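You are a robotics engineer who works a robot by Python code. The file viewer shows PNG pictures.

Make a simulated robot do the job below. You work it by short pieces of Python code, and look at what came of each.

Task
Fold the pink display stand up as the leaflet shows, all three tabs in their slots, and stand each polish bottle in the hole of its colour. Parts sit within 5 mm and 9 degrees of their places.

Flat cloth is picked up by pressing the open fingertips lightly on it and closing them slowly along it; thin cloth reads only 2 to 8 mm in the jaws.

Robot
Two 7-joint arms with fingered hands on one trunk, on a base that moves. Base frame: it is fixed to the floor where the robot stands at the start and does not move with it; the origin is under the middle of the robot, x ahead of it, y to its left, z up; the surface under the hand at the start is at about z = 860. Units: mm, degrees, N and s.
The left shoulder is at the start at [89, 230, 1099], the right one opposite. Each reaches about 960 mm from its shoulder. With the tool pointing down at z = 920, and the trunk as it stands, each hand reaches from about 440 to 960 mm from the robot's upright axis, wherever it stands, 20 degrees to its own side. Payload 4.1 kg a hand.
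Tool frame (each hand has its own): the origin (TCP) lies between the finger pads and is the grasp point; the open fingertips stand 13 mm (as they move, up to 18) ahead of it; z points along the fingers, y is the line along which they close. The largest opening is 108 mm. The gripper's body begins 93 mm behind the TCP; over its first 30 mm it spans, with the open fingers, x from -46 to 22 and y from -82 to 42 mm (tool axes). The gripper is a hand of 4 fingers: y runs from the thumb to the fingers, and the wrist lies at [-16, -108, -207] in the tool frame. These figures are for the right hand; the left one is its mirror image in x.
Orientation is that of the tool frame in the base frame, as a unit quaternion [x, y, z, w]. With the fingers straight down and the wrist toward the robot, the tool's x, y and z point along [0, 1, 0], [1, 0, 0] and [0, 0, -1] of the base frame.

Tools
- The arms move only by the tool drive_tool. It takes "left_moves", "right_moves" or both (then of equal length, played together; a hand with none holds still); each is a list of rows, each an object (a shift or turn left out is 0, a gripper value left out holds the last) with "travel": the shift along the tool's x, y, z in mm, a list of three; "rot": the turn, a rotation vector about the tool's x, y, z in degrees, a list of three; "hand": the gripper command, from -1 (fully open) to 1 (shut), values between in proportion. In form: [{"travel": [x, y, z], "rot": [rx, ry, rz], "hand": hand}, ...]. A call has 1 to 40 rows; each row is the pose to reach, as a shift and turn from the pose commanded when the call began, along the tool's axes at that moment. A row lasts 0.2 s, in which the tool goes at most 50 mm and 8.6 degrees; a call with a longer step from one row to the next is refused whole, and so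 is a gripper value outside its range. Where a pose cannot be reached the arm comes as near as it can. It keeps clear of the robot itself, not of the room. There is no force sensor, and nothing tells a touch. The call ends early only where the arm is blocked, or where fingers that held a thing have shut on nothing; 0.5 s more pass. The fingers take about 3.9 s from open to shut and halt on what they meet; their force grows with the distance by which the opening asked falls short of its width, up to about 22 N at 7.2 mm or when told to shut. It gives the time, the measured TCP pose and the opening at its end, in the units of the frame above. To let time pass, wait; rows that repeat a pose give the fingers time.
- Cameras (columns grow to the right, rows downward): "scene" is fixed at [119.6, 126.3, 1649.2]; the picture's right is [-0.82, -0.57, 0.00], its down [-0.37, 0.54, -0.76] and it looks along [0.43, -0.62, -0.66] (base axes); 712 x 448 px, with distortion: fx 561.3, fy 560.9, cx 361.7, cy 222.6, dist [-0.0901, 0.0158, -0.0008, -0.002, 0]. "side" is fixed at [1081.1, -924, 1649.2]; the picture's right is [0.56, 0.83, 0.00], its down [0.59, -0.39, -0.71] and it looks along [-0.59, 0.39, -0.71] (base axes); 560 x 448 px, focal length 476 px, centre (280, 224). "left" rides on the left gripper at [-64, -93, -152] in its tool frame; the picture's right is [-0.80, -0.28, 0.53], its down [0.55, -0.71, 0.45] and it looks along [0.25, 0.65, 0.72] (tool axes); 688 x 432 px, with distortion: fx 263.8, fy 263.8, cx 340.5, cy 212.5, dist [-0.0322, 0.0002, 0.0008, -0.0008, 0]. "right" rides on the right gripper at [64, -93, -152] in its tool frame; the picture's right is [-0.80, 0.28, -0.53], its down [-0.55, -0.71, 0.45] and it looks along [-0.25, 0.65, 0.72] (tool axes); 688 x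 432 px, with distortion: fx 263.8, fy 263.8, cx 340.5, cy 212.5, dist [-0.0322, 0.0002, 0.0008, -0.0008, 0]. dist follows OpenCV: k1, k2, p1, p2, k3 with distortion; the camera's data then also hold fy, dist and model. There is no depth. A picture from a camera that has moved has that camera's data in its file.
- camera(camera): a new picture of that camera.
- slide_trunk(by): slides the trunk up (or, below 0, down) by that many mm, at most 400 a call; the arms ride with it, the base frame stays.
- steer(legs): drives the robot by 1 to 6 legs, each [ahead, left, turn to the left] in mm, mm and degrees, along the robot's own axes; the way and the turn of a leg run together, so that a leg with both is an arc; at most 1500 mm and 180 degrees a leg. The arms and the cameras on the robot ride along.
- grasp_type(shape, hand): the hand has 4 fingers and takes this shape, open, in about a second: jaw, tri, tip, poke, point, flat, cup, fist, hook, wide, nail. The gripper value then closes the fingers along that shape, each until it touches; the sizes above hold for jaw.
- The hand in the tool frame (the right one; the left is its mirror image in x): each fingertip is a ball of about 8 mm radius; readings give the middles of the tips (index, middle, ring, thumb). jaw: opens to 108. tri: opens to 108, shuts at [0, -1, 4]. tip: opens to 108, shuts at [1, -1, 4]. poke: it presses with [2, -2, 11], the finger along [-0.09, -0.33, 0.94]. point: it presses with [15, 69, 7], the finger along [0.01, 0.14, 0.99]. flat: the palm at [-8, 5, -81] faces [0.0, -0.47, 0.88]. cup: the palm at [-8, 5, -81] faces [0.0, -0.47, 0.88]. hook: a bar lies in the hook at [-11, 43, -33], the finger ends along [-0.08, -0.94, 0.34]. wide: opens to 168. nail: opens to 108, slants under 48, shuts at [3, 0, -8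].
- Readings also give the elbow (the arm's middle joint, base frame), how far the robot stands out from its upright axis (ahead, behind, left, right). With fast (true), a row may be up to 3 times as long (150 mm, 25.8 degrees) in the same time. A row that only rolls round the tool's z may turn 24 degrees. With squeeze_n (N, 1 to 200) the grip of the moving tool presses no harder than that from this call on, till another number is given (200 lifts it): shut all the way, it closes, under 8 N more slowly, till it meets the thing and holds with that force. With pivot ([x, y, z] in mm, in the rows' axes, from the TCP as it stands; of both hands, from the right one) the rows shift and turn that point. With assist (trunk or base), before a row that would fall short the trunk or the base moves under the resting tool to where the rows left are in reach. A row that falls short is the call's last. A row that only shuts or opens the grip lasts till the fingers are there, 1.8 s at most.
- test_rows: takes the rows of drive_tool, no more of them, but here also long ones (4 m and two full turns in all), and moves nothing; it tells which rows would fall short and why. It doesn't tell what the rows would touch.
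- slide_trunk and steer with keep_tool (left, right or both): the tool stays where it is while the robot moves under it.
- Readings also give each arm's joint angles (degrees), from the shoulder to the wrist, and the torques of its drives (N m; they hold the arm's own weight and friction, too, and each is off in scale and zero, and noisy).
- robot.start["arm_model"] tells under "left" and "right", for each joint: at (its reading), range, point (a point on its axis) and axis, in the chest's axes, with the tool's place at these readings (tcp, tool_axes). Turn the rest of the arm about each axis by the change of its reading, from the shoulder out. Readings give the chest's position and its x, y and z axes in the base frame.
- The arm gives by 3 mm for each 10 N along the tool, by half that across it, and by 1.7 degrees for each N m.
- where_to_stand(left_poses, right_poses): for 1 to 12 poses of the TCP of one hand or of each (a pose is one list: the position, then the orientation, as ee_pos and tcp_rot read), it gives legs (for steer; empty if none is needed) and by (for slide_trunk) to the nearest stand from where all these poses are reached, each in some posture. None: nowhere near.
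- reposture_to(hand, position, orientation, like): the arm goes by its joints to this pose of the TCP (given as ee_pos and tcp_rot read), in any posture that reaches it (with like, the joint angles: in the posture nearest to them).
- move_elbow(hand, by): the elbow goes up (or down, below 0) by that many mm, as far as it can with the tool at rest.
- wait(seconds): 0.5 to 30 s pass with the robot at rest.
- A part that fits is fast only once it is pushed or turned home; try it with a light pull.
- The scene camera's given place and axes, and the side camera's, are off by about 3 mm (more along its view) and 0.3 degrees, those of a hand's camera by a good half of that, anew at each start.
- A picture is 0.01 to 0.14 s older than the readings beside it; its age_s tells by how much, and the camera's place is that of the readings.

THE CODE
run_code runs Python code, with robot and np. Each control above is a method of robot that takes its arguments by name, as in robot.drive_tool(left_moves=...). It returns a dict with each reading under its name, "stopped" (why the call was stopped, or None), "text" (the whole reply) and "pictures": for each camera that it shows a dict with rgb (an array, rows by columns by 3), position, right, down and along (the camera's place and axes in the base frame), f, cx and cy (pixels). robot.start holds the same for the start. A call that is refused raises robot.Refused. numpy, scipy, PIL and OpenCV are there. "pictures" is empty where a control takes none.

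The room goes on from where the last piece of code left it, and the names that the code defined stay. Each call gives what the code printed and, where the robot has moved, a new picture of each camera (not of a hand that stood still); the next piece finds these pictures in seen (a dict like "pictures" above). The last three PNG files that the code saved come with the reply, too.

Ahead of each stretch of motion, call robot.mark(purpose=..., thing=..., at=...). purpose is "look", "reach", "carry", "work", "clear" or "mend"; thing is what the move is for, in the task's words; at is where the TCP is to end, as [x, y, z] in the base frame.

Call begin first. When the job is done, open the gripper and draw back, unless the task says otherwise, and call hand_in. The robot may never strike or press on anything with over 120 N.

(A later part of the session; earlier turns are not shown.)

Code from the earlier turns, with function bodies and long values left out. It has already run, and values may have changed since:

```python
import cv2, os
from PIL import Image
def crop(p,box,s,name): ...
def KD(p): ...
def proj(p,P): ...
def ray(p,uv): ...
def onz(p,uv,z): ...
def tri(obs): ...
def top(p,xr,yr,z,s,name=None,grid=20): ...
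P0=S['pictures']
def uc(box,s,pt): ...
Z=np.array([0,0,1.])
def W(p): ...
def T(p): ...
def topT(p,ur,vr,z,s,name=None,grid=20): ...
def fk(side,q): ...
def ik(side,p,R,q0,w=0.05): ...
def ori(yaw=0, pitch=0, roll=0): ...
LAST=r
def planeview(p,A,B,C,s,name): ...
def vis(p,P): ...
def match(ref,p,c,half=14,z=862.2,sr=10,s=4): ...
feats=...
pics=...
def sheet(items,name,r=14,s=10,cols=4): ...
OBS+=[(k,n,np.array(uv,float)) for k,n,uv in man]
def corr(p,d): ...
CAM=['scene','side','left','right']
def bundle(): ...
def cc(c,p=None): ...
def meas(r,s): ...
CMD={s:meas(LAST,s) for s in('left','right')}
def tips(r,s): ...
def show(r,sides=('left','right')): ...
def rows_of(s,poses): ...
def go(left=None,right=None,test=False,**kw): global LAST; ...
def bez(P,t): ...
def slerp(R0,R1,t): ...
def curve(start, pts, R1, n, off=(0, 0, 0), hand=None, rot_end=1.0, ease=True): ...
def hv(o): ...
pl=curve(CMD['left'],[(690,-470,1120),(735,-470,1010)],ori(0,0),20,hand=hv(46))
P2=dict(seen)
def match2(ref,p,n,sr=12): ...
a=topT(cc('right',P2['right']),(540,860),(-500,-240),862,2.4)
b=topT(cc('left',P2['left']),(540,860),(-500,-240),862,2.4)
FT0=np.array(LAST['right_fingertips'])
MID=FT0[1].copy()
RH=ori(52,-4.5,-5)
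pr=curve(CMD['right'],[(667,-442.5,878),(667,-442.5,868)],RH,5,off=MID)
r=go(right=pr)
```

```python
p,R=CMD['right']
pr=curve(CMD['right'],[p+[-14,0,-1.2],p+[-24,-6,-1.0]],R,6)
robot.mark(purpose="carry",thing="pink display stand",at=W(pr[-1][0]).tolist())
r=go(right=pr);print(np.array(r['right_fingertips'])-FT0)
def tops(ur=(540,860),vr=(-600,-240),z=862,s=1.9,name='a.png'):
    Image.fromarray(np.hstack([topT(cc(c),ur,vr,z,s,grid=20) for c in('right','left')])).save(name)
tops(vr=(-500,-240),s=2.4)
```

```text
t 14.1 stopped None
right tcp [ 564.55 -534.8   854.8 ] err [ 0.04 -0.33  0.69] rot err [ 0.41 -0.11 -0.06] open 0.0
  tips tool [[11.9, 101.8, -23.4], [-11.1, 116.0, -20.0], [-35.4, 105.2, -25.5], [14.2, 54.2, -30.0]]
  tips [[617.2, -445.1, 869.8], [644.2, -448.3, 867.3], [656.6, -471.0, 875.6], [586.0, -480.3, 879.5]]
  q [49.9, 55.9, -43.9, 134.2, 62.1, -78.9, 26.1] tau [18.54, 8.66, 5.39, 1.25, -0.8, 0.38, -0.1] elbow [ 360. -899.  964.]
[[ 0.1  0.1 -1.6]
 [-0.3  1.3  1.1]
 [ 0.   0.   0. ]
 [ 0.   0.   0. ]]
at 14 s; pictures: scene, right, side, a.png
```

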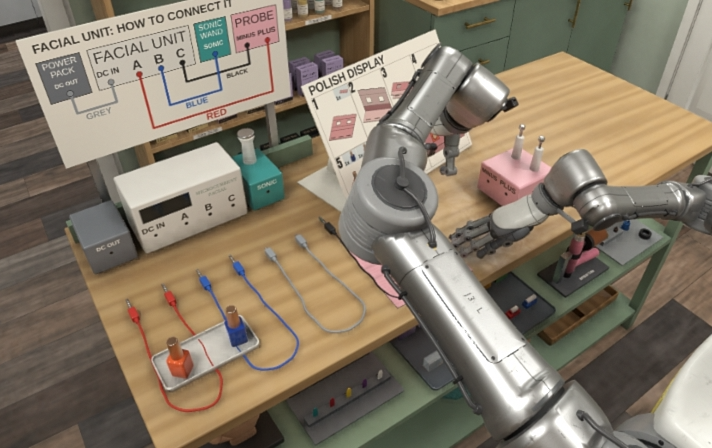

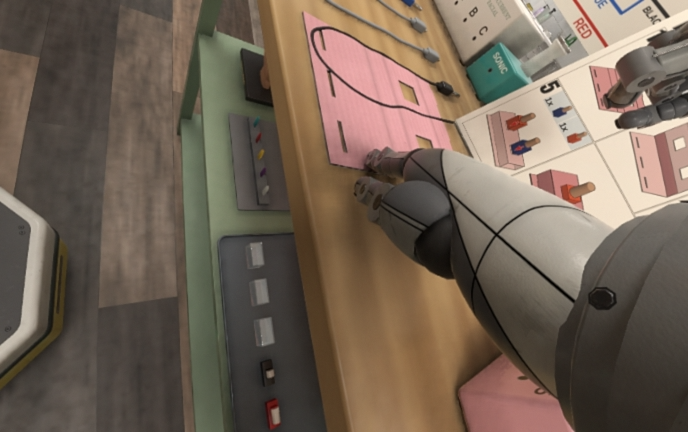

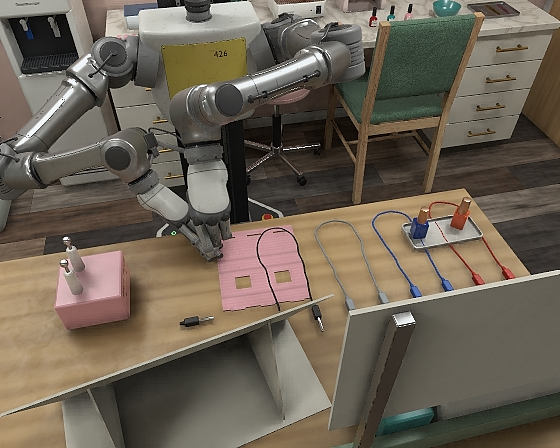

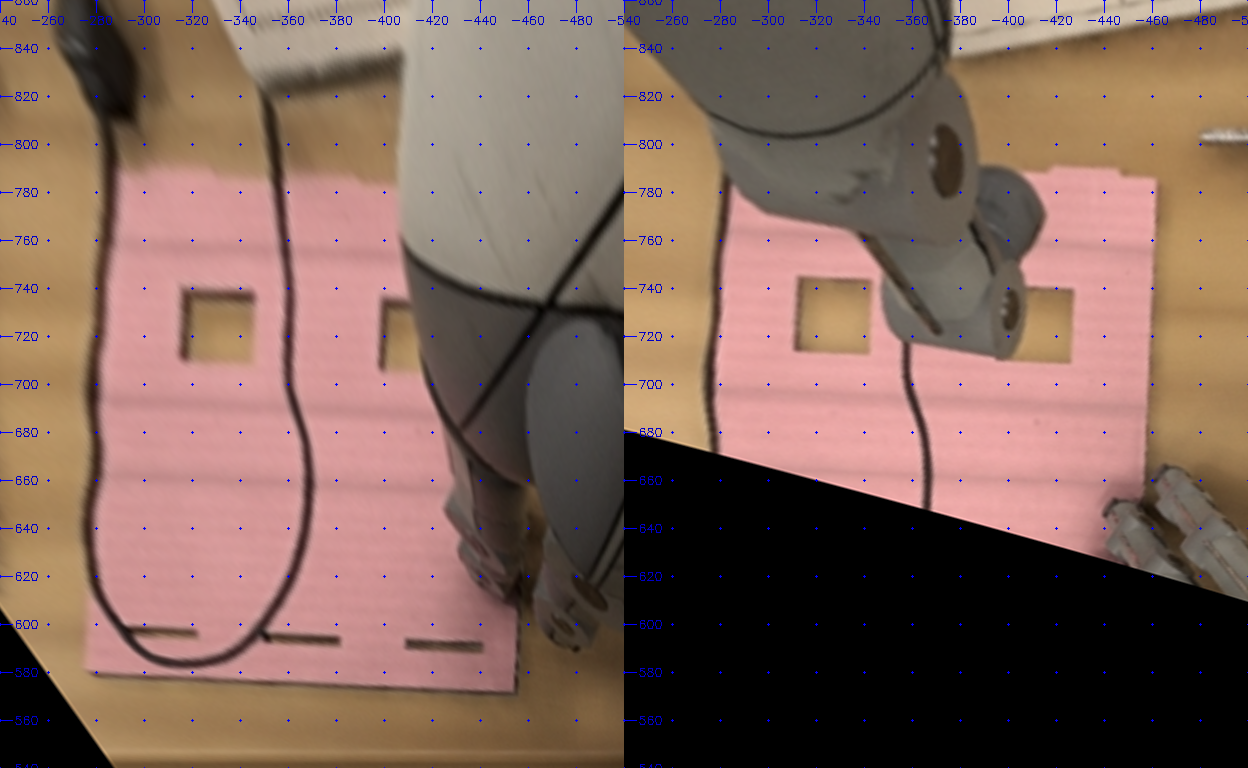

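```python
p,R=CMD['right']
pr=curve(CMD['right'],[p+[-9,-20,0],p+[-9,-100,0]],R,12)
IDX=np.array(LAST['left_fingertips'][0])
pl=curve(CMD['left'],[(790,-463,980),(790,-463,905)],ori(0,-10),12,off=IDX)
robot.mark(purpose="carry",thing="pink display stand",at=W(pr[-1][0]).tolist())
r=go(pl,pr);print(np.array(r['right_fingertips'])-FT0)
P3={c:robot.camera(camera=c)['pictures'][c] for c in CAM};R3=r
tops(vr=(-600,-340),s=2.4)
def zoom(p,X,rad,s,name=None,marks=()):
    uv=proj(p,W(X));x0,y0=int(uv[0])-rad,int(uv[1])-rad;B=300
    im=cv2.copyMakeBorder(p['rgb'],B,B,B,B,cv2.BORDER_CONSTANT)[y0+B:y0+B+2*rad,x0+B:x0+B+2*rad]
    im=cv2.resize(im,None,fx=s,fy=s,interpolation=cv2.INTER_CUBIC)
    for m in marks:
        c=((proj(p,W(m))-[x0,y0]+.5)*s-.5).round().astype(int);cv2.drawMarker(im,(int(c[0]),int(c[1])),(0,255,0),cv2.MARKER_CROSS,10,1)
    if name:Image.fromarray(im).save(name)
    return im,(x0,y0)
def look(p,X,half,n=900,name=None,marks=(),lines=()):
    # upright virtual view aimed at table point X, +-half mm wide
    C=T(p['position']);X=np.array(X,float);d=X-C;d/=np.linalg.norm(d);rr=np.cross(d,Z);rr/=np.linalg.norm(rr);dn=np.cross(d,rr)
    a,b=np.meshgrid(np.linspace(-half,half,n),np.linspace(-half,half,n))
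    uv=proj(p,W(X+a[...,None]*rr+b[...,None]*dn)).astype(np.float32)
    im=cv2.remap(p['rgb'],uv[...,0],uv[...,1],cv2.INTER_CUBIC)
    q={'position':p['position'],'right':W(rr),'down':W(dn),'along':W(d),'f':np.linalg.norm(X-C)*(n-1)/2/half,'cx':(n-1)/2,'cy':(n-1)/2,'rgb':im.copy()}
    for m in marks:
        c=proj(q,W(m)).round().astype(int);cv2.drawMarker(im,(int(c[0]),int(c[1])),(0,255,0),cv2.MARKER_CROSS,10,1)
    for l in lines:
        c=(proj(q,W(np.array(l)))*16).round().astype(np.int32);cv2.polylines(im,[c],False,(0,255,0),1,cv2.LINE_AA,4)
    if name:Image.fromarray(im).save(name)
    q['drawn']=im
    return q
tp=tips(r,'left')
vq=look(cc('right',P3['right']),tp[0],30,800,'b.png',marks=[tp[0],tp[3]])
vq2=look(cc('left',P3['left']),tp[0],30,800,'c.png',marks=[tp[0],tp[3]])
```

```text
t 17.0 stopped None
left tcp [ 761.07 -463.55  902.3 ] err [ 0.98 -0.75 -0.05] rot err [ 0.07 -0.16 -0.03] open 46.4
  tips tool [[-0.2, 29.0, -7.8], [10.3, -3.9, -51.2], [27.1, -7.9, -59.8], [2.5, -30.7, -8.5]]
  tips [[791.0, -463.8, 905.0], [766.0, -453.3, 953.4], [763.5, -436.5, 962.6], [732.3, -461.0, 915.9]]
  q [97.9, 22.3, -80.9, 52.3, -99.7, 72.0, -127.6] tau [26.04, 8.59, 9.55, -0.78, 0.42, -0.3, 0.25] elbow [ 490. -178. 1149.]
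right tcp [ 556.28 -634.06  855.5 ] err [0.76 0.41 1.39] rot err [ 0.4  -0.1   0.04] open 104.1
  tips tool [[12.6, 103.3, -26.9], [-12.6, 115.2, -21.9], [-35.4, 105.2, -25.5], [14.2, 54.2, -30.0]]
  tips [[609.1, -542.2, 873.8], [636.4, -548.7, 870.0], [648.2, -570.1, 876.3], [577.6, -579.6, 880.2]]
  q [40.4, 70.6, -35.2, 134.9, 71.5, -70.0, 14.5] tau [15.85, 11.3, 6.02, 0.4, -0.93, -0.02, -0.01] elbow [ 281. -968. 1001.]
[[ 0.8  1.6 -5.1]
 [-1.8  0.5 -0.8]
 [ 0.   0.   0. ]
 [ 0.   0.   0. ]]
at 17 s; pictures: scene, right, left, side, a.png, b.png, c.png
```

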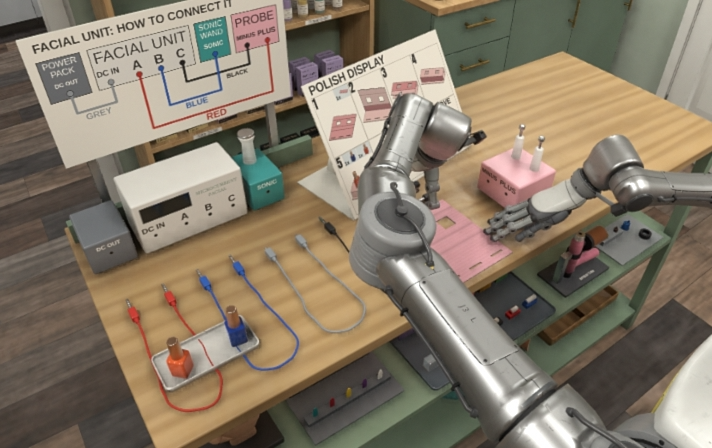

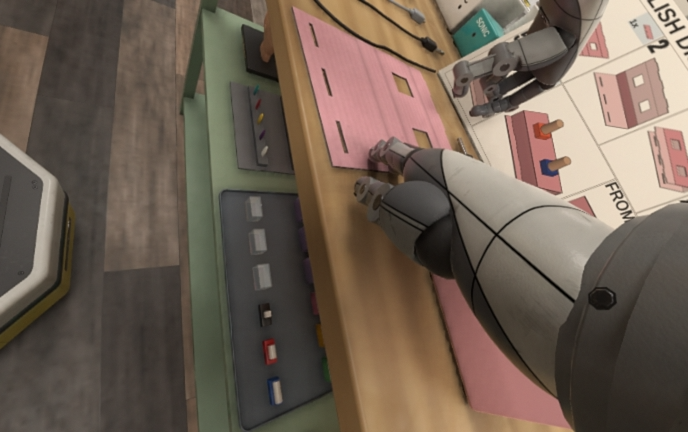

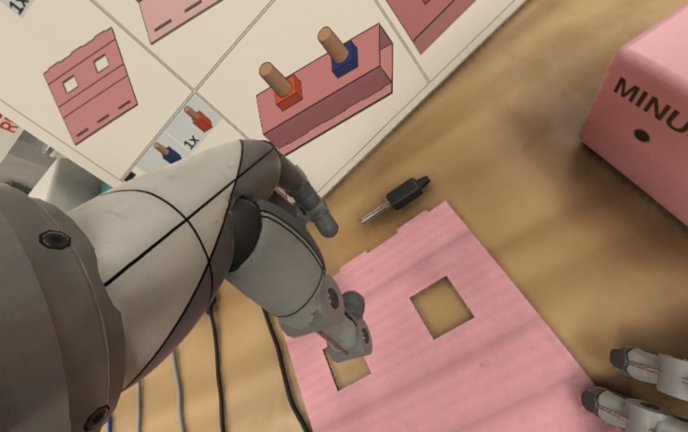

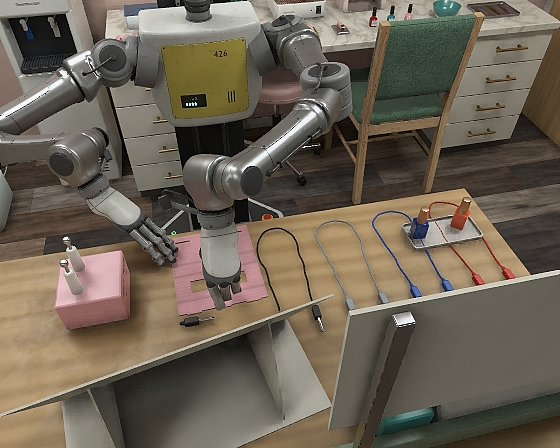

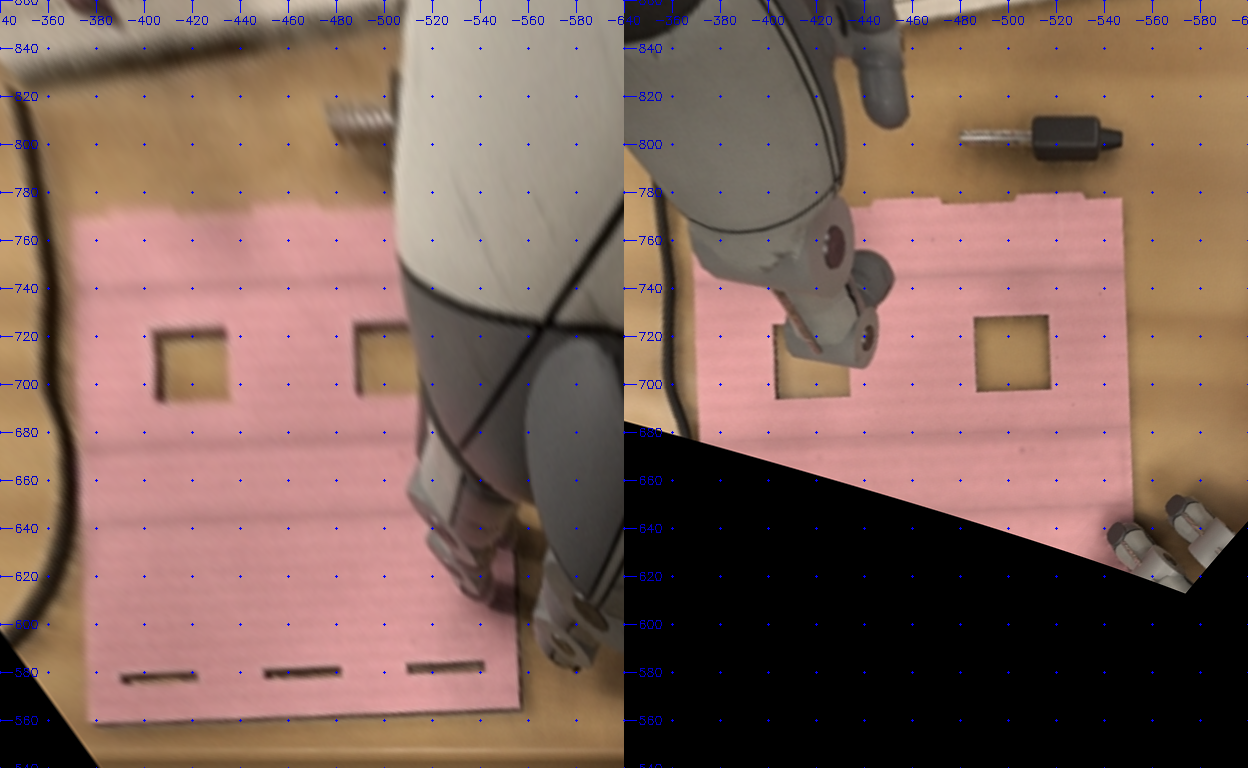

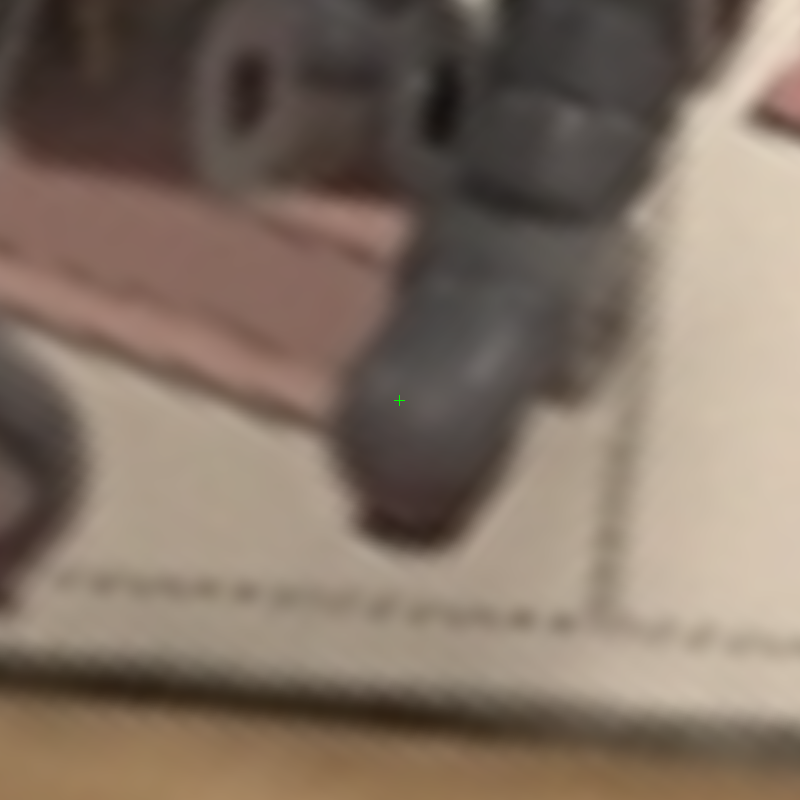

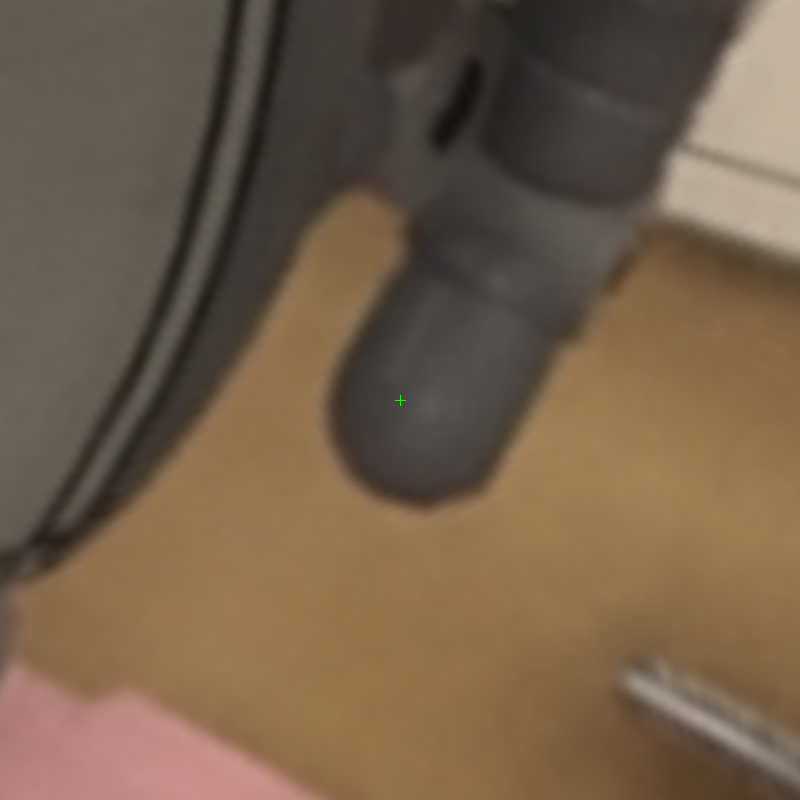

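```python
for i in range(6):
    r=robot.camera(camera='right');print(r.get('clock'),r.get('right_opening'),(np.array(r['right_fingertips'])-FT0)[:2].ravel(),T(r['right_ee_pos']),r['right_joint torques'])
print(r['text'][:300])
```

```text
Traceback (most recent call last):
  File "code16", line 3, in <module>
    r=robot.camera(camera='right');print(r.get('clock'),r.get('right_opening'),(np.array(r['right_fingertips'])-FT0)[:2].ravel(),T(r['right_ee_pos']),r['right_joint torques'])
                                                                                         ~^^^^^^^^^^^^^^^^^^^^
KeyError: 'right_fingertips'
at 17 s; pictures: none, as the robot has not moved
```

```python
print(r.keys(),r['text'])
r=robot.wait(seconds=0.5);LAST=r;show(r);print(np.array(r['right_fingertips'])-FT0)
ims=[robot.camera(camera='right')['pictures']['right']['rgb'][120:200,330:430] for i in range(3)]+[P3['right']['rgb'][120:200,330:430]]
Image.fromarray(cv2.resize(np.vstack([np.hstack(ims[:2]),np.hstack(ims[2:])]),None,fx=5,fy=5,interpolation=cv2.INTER_CUBIC)).save('a.png')
```

```text
dict_keys(['stopped', 'text', 'taken', 'pictures']) taken
t 17.5 stopped None
left tcp [ 760.81 -463.43  902.2 ] err [ 0.73 -0.63 -0.15] rot err [ 0.07 -0.16 -0.03] open 46.4
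  tips tool [[-0.2, 29.0, -7.8], [10.3, -3.9, -51.2], [27.1, -7.9, -59.8], [2.5, -30.7, -8.5]]
  tips [[790.7, -463.6, 904.9], [765.7, -453.2, 953.3], [763.3, -436.4, 962.5], [732.0, -460.9, 915.8]]
  q [97.9, 22.3, -80.9, 52.4, -99.7, 72.0, -127.4] tau [25.76, 7.93, 9.59, -0.98, 0.5, -0.27, 0.26] elbow [ 490. -178. 1149.]
right tcp [ 556.43 -633.9   855.6 ] err [0.91 0.57 1.49] rot err [ 0.4  -0.1   0.04] open 104.1
  tips tool [[12.6, 103.3, -26.9], [-12.1, 115.4, -21.5], [-35.4, 105.2, -25.5], [14.2, 54.2, -30.0]]
  tips [[609.2, -542.1, 873.9], [636.3, -548.2, 869.7], [648.3, -569.9, 876.4], [577.8, -579.4, 880.3]]
  q [40.4, 70.5, -35.2, 134.9, 71.5, -70.0, 14.5] tau [15.63, 12.01, 5.89, -0.14, -0.85, 0.04, -0.11] elbow [ 284. -967. 1000.]
[[ 0.8  1.6 -5.1]
 [-1.3  0.7 -0.4]
 [ 0.   0.   0. ]
 [ 0.   0.   0. ]]
at 17 s; pictures: scene, side, a.png
```

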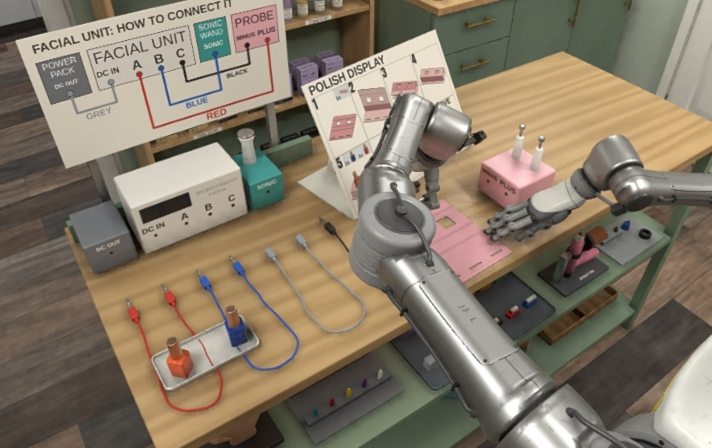

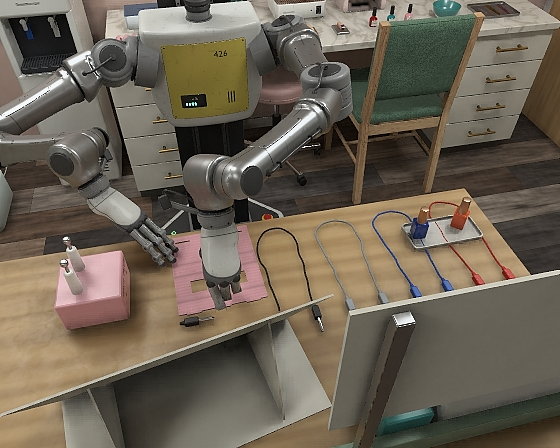

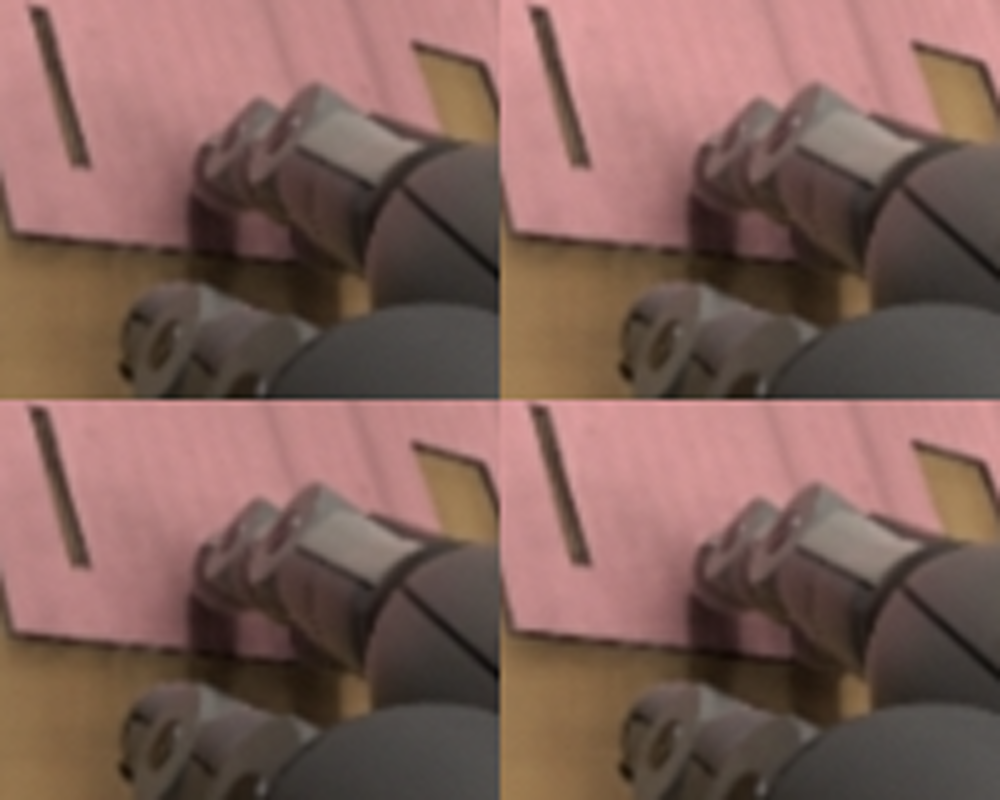

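```python
p,R=CMD['right'];m=p+R@MID
RH=ori(52,-6,-13)
pr=curve(CMD['right'],[m+[0,0,-1.5]],RH,6,off=MID)
pl=curve(CMD['left'],[(786.5,-461,885),(786,-461,868.2)],ori(2,-8),6,off=IDX)
robot.mark(purpose="reach",thing="pink display stand",at=W(pl[-1][0]).tolist())
r=go(pl,pr);print(np.array(r['right_fingertips'])-FT0,np.array(r['left_fingertips'][0])-IDX)
tp=tips(r,'left')
a=look(cc('right'),tp[0],30,600,marks=[tp[0]]);b=look(cc('left'),tp[0],30,600,marks=[tp[0]])
Image.fromarray(np.hstack([a['drawn'],b['drawn']])).save('b.png')
tops(vr=(-600,-340),s=2.4)
```

```text
t 19.2 stopped None
left tcp [ 756.14 -463.83  864.  ] err [-0.06 -1.99 -0.51] rot err [-0.04  0.05 -0.02] open 46.4
  tips tool [[-0.2, 29.0, -7.8], [10.3, -3.9, -51.2], [27.1, -7.9, -59.8], [2.5, -30.7, -8.5]]
  tips [[785.9, -463.0, 867.7], [759.1, -453.4, 915.2], [755.8, -436.7, 924.3], [726.9, -462.3, 876.7]]
  q [96.0, 22.3, -83.2, 56.1, -103.3, 69.3, -120.8] tau [24.98, 8.38, 9.96, -0.91, 0.39, -0.28, 0.25] elbow [ 489. -175. 1135.]
right tcp [ 557.4  -635.88  856.8 ] err [-0.34  0.85  2.17] rot err [ 0.52 -0.32  0.14] open 104.1
  tips tool [[12.6, 103.3, -26.9], [-12.1, 115.4, -21.5], [-35.4, 105.2, -25.5], [14.2, 54.2, -30.0]]
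  tips [[607.4, -541.7, 870.4], [634.8, -547.7, 869.5], [646.3, -568.4, 879.5], [575.8, -578.7, 877.6]]
  q [41.5, 69.6, -38.2, 138.2, 62.3, -73.5, 16.0] tau [14.01, 11.14, 5.22, -0.04, -0.65, 0.14, -0.18] elbow [ 290. -966.  997.]
[[ 0.8  1.6 -5.1]
 [-1.3  0.7 -0.4]
 [ 0.   0.   0. ]
 [ 0.   0.   0. ]] [0. 0. 0.]
at 19 s; pictures: scene, right, left, side, b.png, a.png
```

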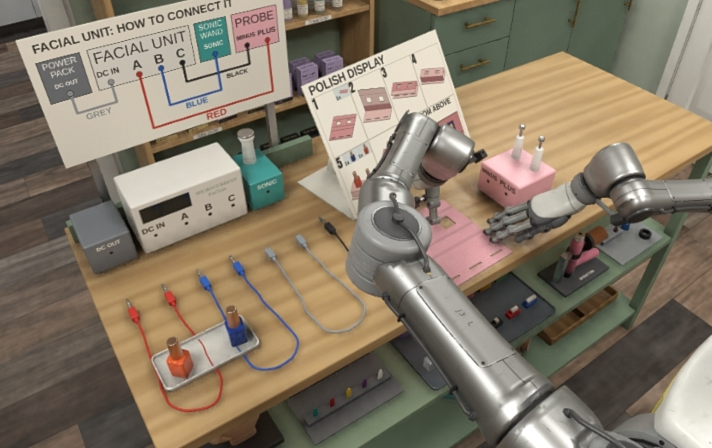

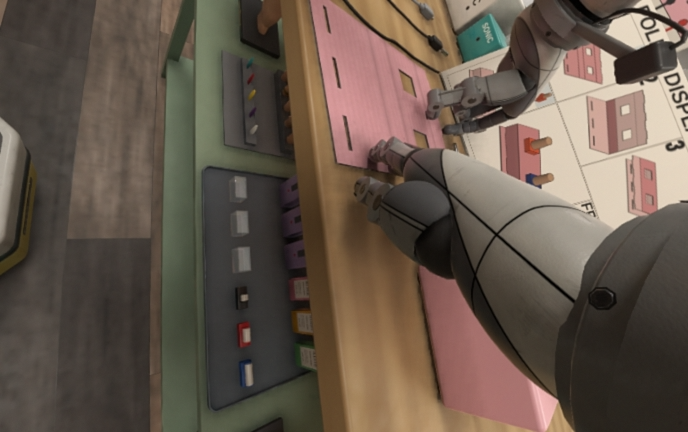

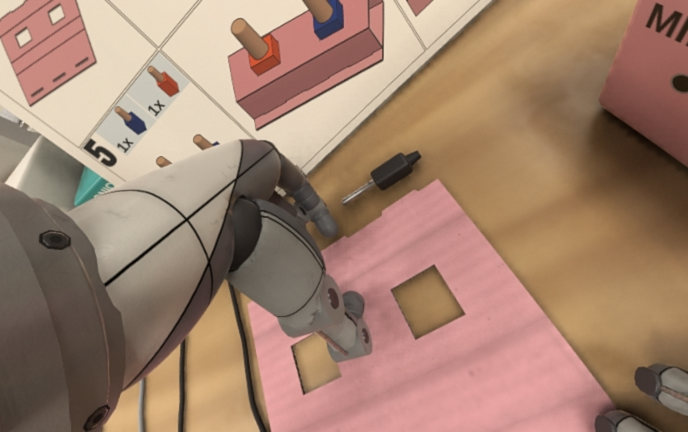

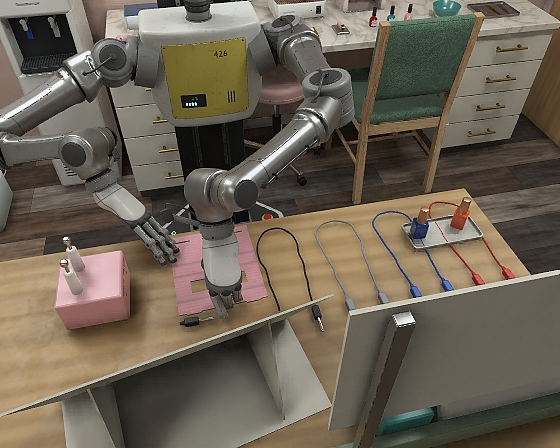

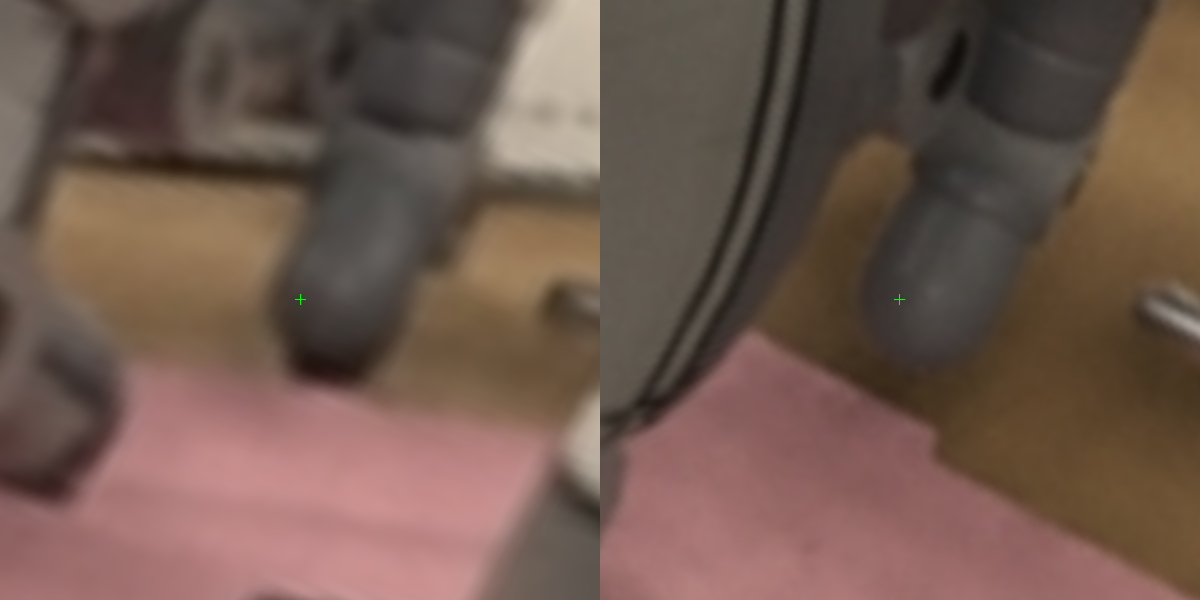

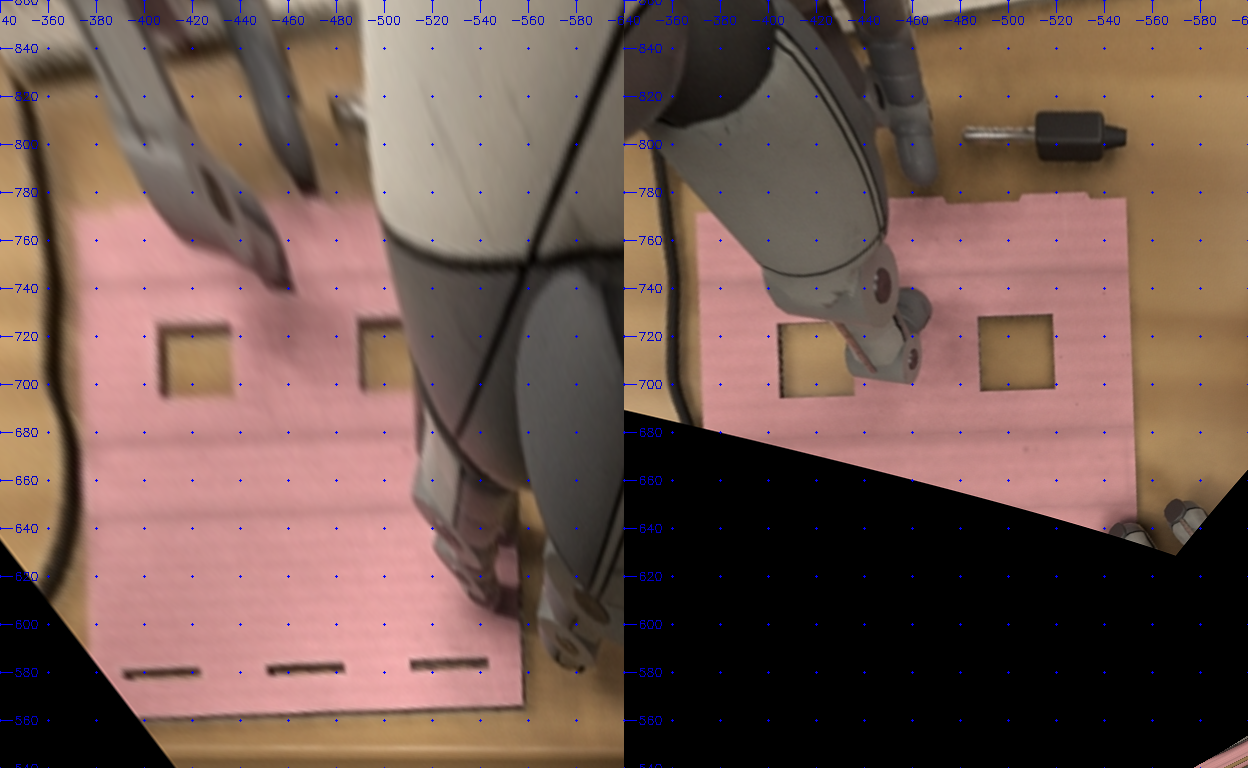

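```python
CMD['left']=(meas(LAST,'left')[0],CMD['left'][1])
def tip_rows(pts,R,off,hand=None): return [(np.array(p,float)-R@off,R,hand) for p in pts]
RL=CMD['left'][1]
pl=tip_rows([(785,-463,866.8),(783,-463,866.5),(781,-463,866.5),(779.7,-463,866.5)],RL,IDX)
robot.mark(purpose="work",thing="pink display stand",at=W(pl[-1][0]).tolist())
r=go(pl,squeeze_n=4);print(np.array(r['right_fingertips'])-FT0,np.array(r['left_fingertips'][0])-IDX)
tp=tips(r,'left')
def duo(X,half,name='b.png',n=620,cams=('right','left'),**k):
    global VQ
    VQ={c:look(cc(c),X,half,n,**k) for c in cams}
    ims=[VQ[c]['drawn'] for c in cams]
    Image.fromarray(np.hstack(ims) if len(ims)<4 else np.vstack([np.hstack(ims[:2]),np.hstack(ims[2:])])).save(name)
duo(tp[0],30)
tops(vr=(-600,-340),s=2.4)
```

```text
t 20.2 stopped None
left tcp [ 750.13 -463.78  864.1 ] err [0.22 0.06 1.29] rot err [-0.04 -0.37 -0.08] open 47.0
  tips tool [[0.2, 30.7, -7.9], [10.3, -3.9, -51.2], [27.1, -7.9, -59.8], [2.5, -30.7, -8.5]]
  tips [[781.6, -462.5, 867.9], [752.7, -453.3, 915.4], [749.3, -436.6, 924.4], [720.8, -462.3, 876.6]]
  q [96.1, 22.9, -83.5, 58.1, -103.7, 69.4, -119.4] tau [23.41, 7.24, 9.19, -0.72, 0.7, 0.16, 0.14] elbow [ 489. -169. 1135.]
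[[ 0.8  1.6 -5.1]
 [-1.3  0.7 -0.4]
 [ 0.   0.   0. ]
 [ 0.   0.   0. ]] [ 0.4  1.7 -0.1]
at 20 s; pictures: scene, left, side, b.png, a.png
```

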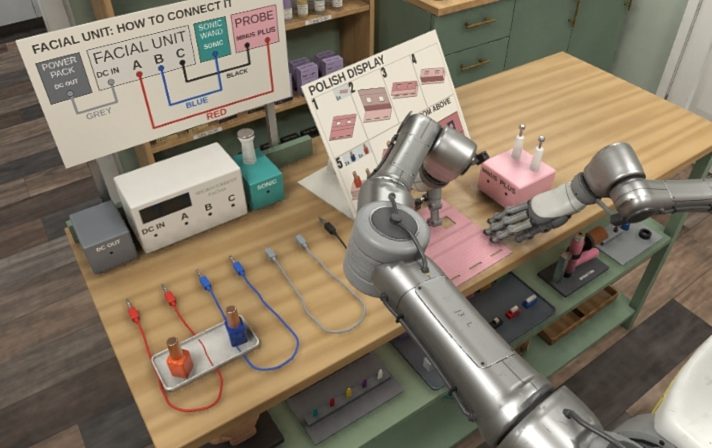

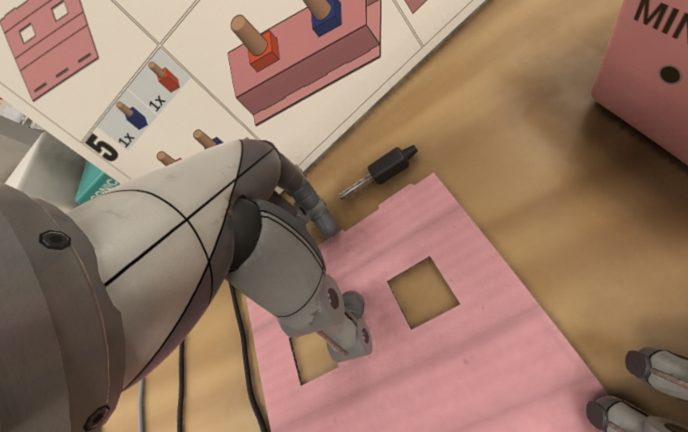

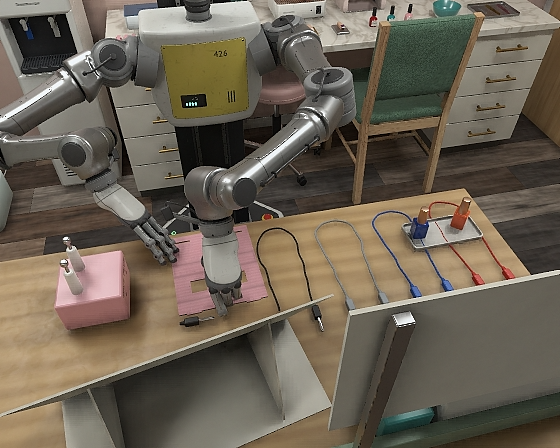

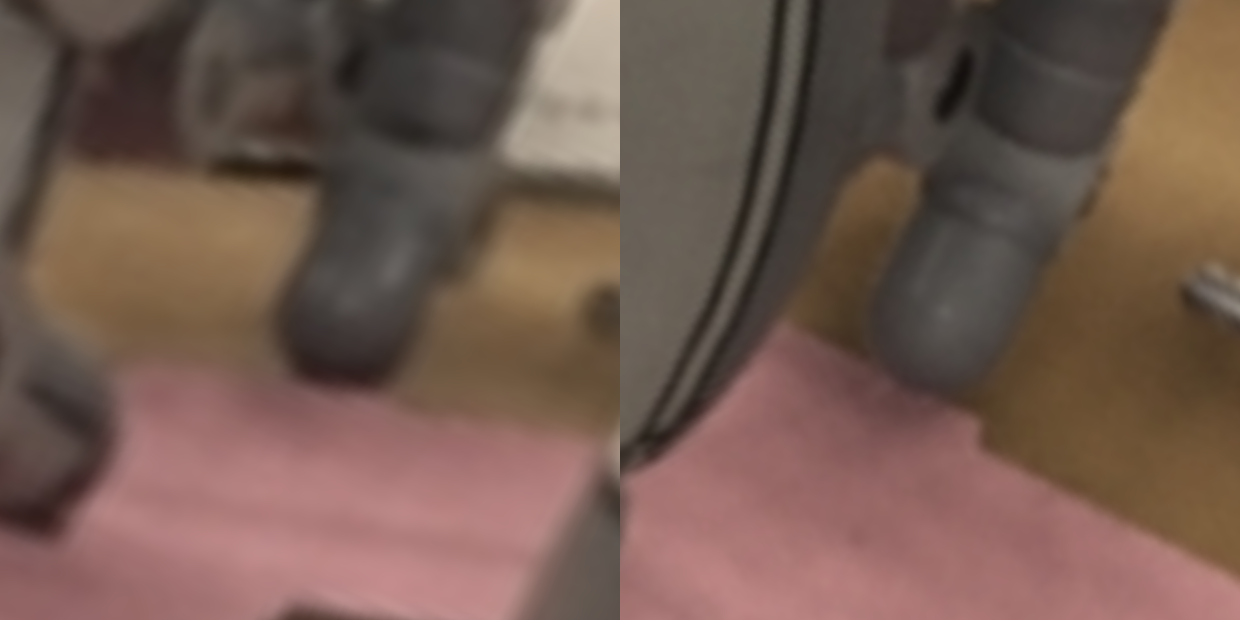

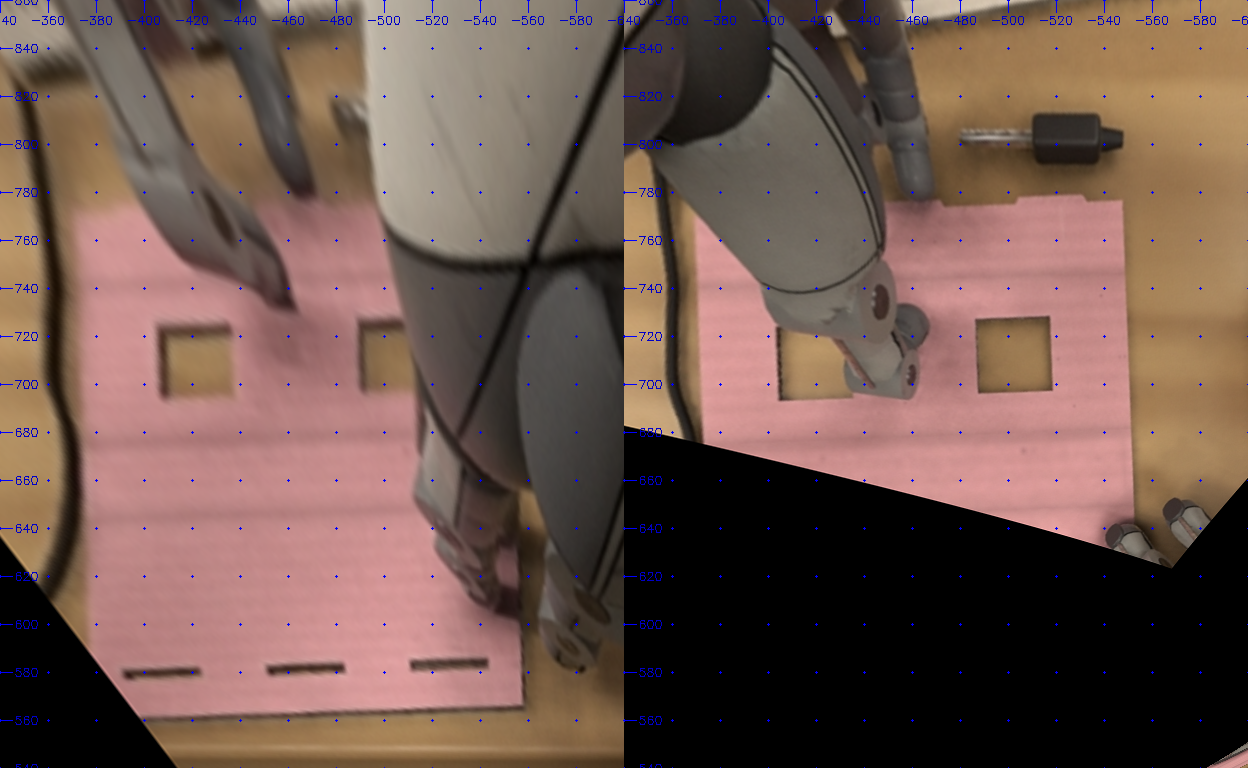

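```python
before=cc('right')
pl=tip_rows([(778.4,-463,866.9),(777.2,-463,867.1)],RL,IDX)
r=go(pl);print(np.array(r['left_fingertips'][0])-IDX)
after=cc('right')
for c in [(710,-420),(582,-467),(580,-535)]: print(match(before,after,c,20,sr=5,s=8)[0][:2]-c)
duo(tips(r,'left')[0],30)
```

```text
t 20.8 stopped None
left tcp [ 748.68 -462.52  865.5 ] err [1.27 1.32 2.09] rot err [-0.1  -0.46 -0.08] open 47.0
  tips tool [[0.2, 30.7, -7.9], [10.3, -3.9, -51.2], [27.1, -7.9, -59.8], [2.5, -30.7, -8.5]]
  tips [[780.1, -461.3, 869.3], [751.2, -452.0, 916.7], [747.8, -435.3, 925.8], [719.3, -461.0, 878.0]]
  q [96.1, 23.1, -83.5, 58.6, -103.9, 69.4, -118.9] tau [21.76, 6.81, 8.0, 0.35, 0.89, 0.39, 0.17] elbow [ 492. -166. 1138.]
[ 0.4  1.7 -0.1]
[-0.25  0.12]
[-0.12  0.  ]
[-0.12 -0.12]
at 21 s; pictures: scene, side, b.png
```

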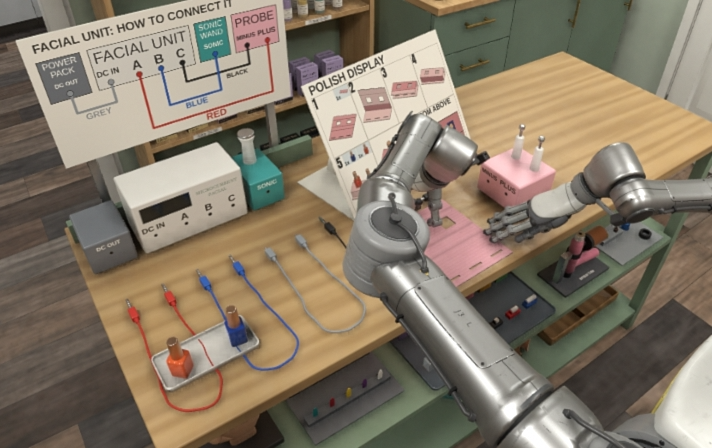

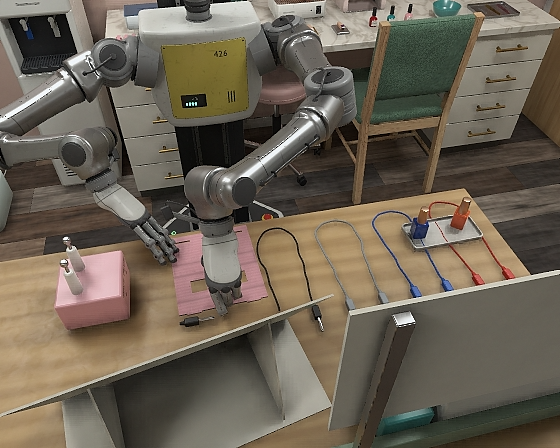

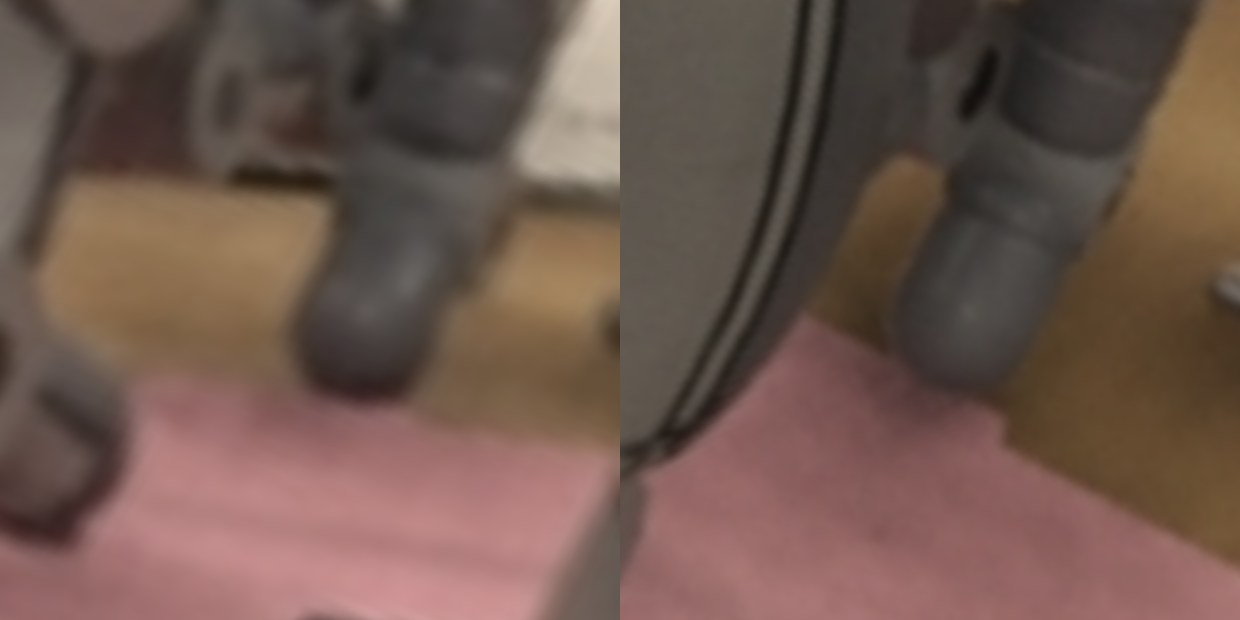

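```python
def arc1(th,Rr=130.5,pre=0):
    t=np.radians(th);r0=Rr-3.0-pre
    return (777.2-(Rr-3.0)+r0*np.cos(t),-463-0.033*(Rr-r0*np.cos(t)),867.8+r0*np.sin(t))
pl=tip_rows([arc1(t,pre=.4) for t in(1,3,6,9.5,12.5,15)],RL,IDX)
robot.mark(purpose="work",thing="pink display stand",at=W(pl[-1][0]).tolist())
r=go(pl);print(np.array(r['left_fingertips'][0])-IDX)
duo((690,-463,875),130,cams=CAM,n=560,name='a.png')
duo(tips(r,'left')[0],30)
```

```text
t 22.4 stopped None
left tcp [ 742.83 -463.48  898.6 ] err [0.16 0.62 1.59] rot err [-0.01 -0.11 -0.08] open 47.1
  tips tool [[-0.2, 30.0, -7.4], [10.3, -3.9, -51.2], [27.1, -7.9, -59.8], [2.5, -30.7, -8.5]]
  tips [[773.6, -462.6, 901.8], [745.7, -453.1, 949.8], [742.3, -436.4, 958.9], [713.5, -462.0, 911.2]]
  q [98.5, 24.4, -82.4, 59.7, -102.0, 72.0, -119.4] tau [24.96, 7.89, 10.11, -1.67, 0.47, -0.16, 0.19] elbow [ 490. -163. 1154.]
[0.  1.  0.4]
at 22 s; pictures: scene, left, side, a.png, b.png
```

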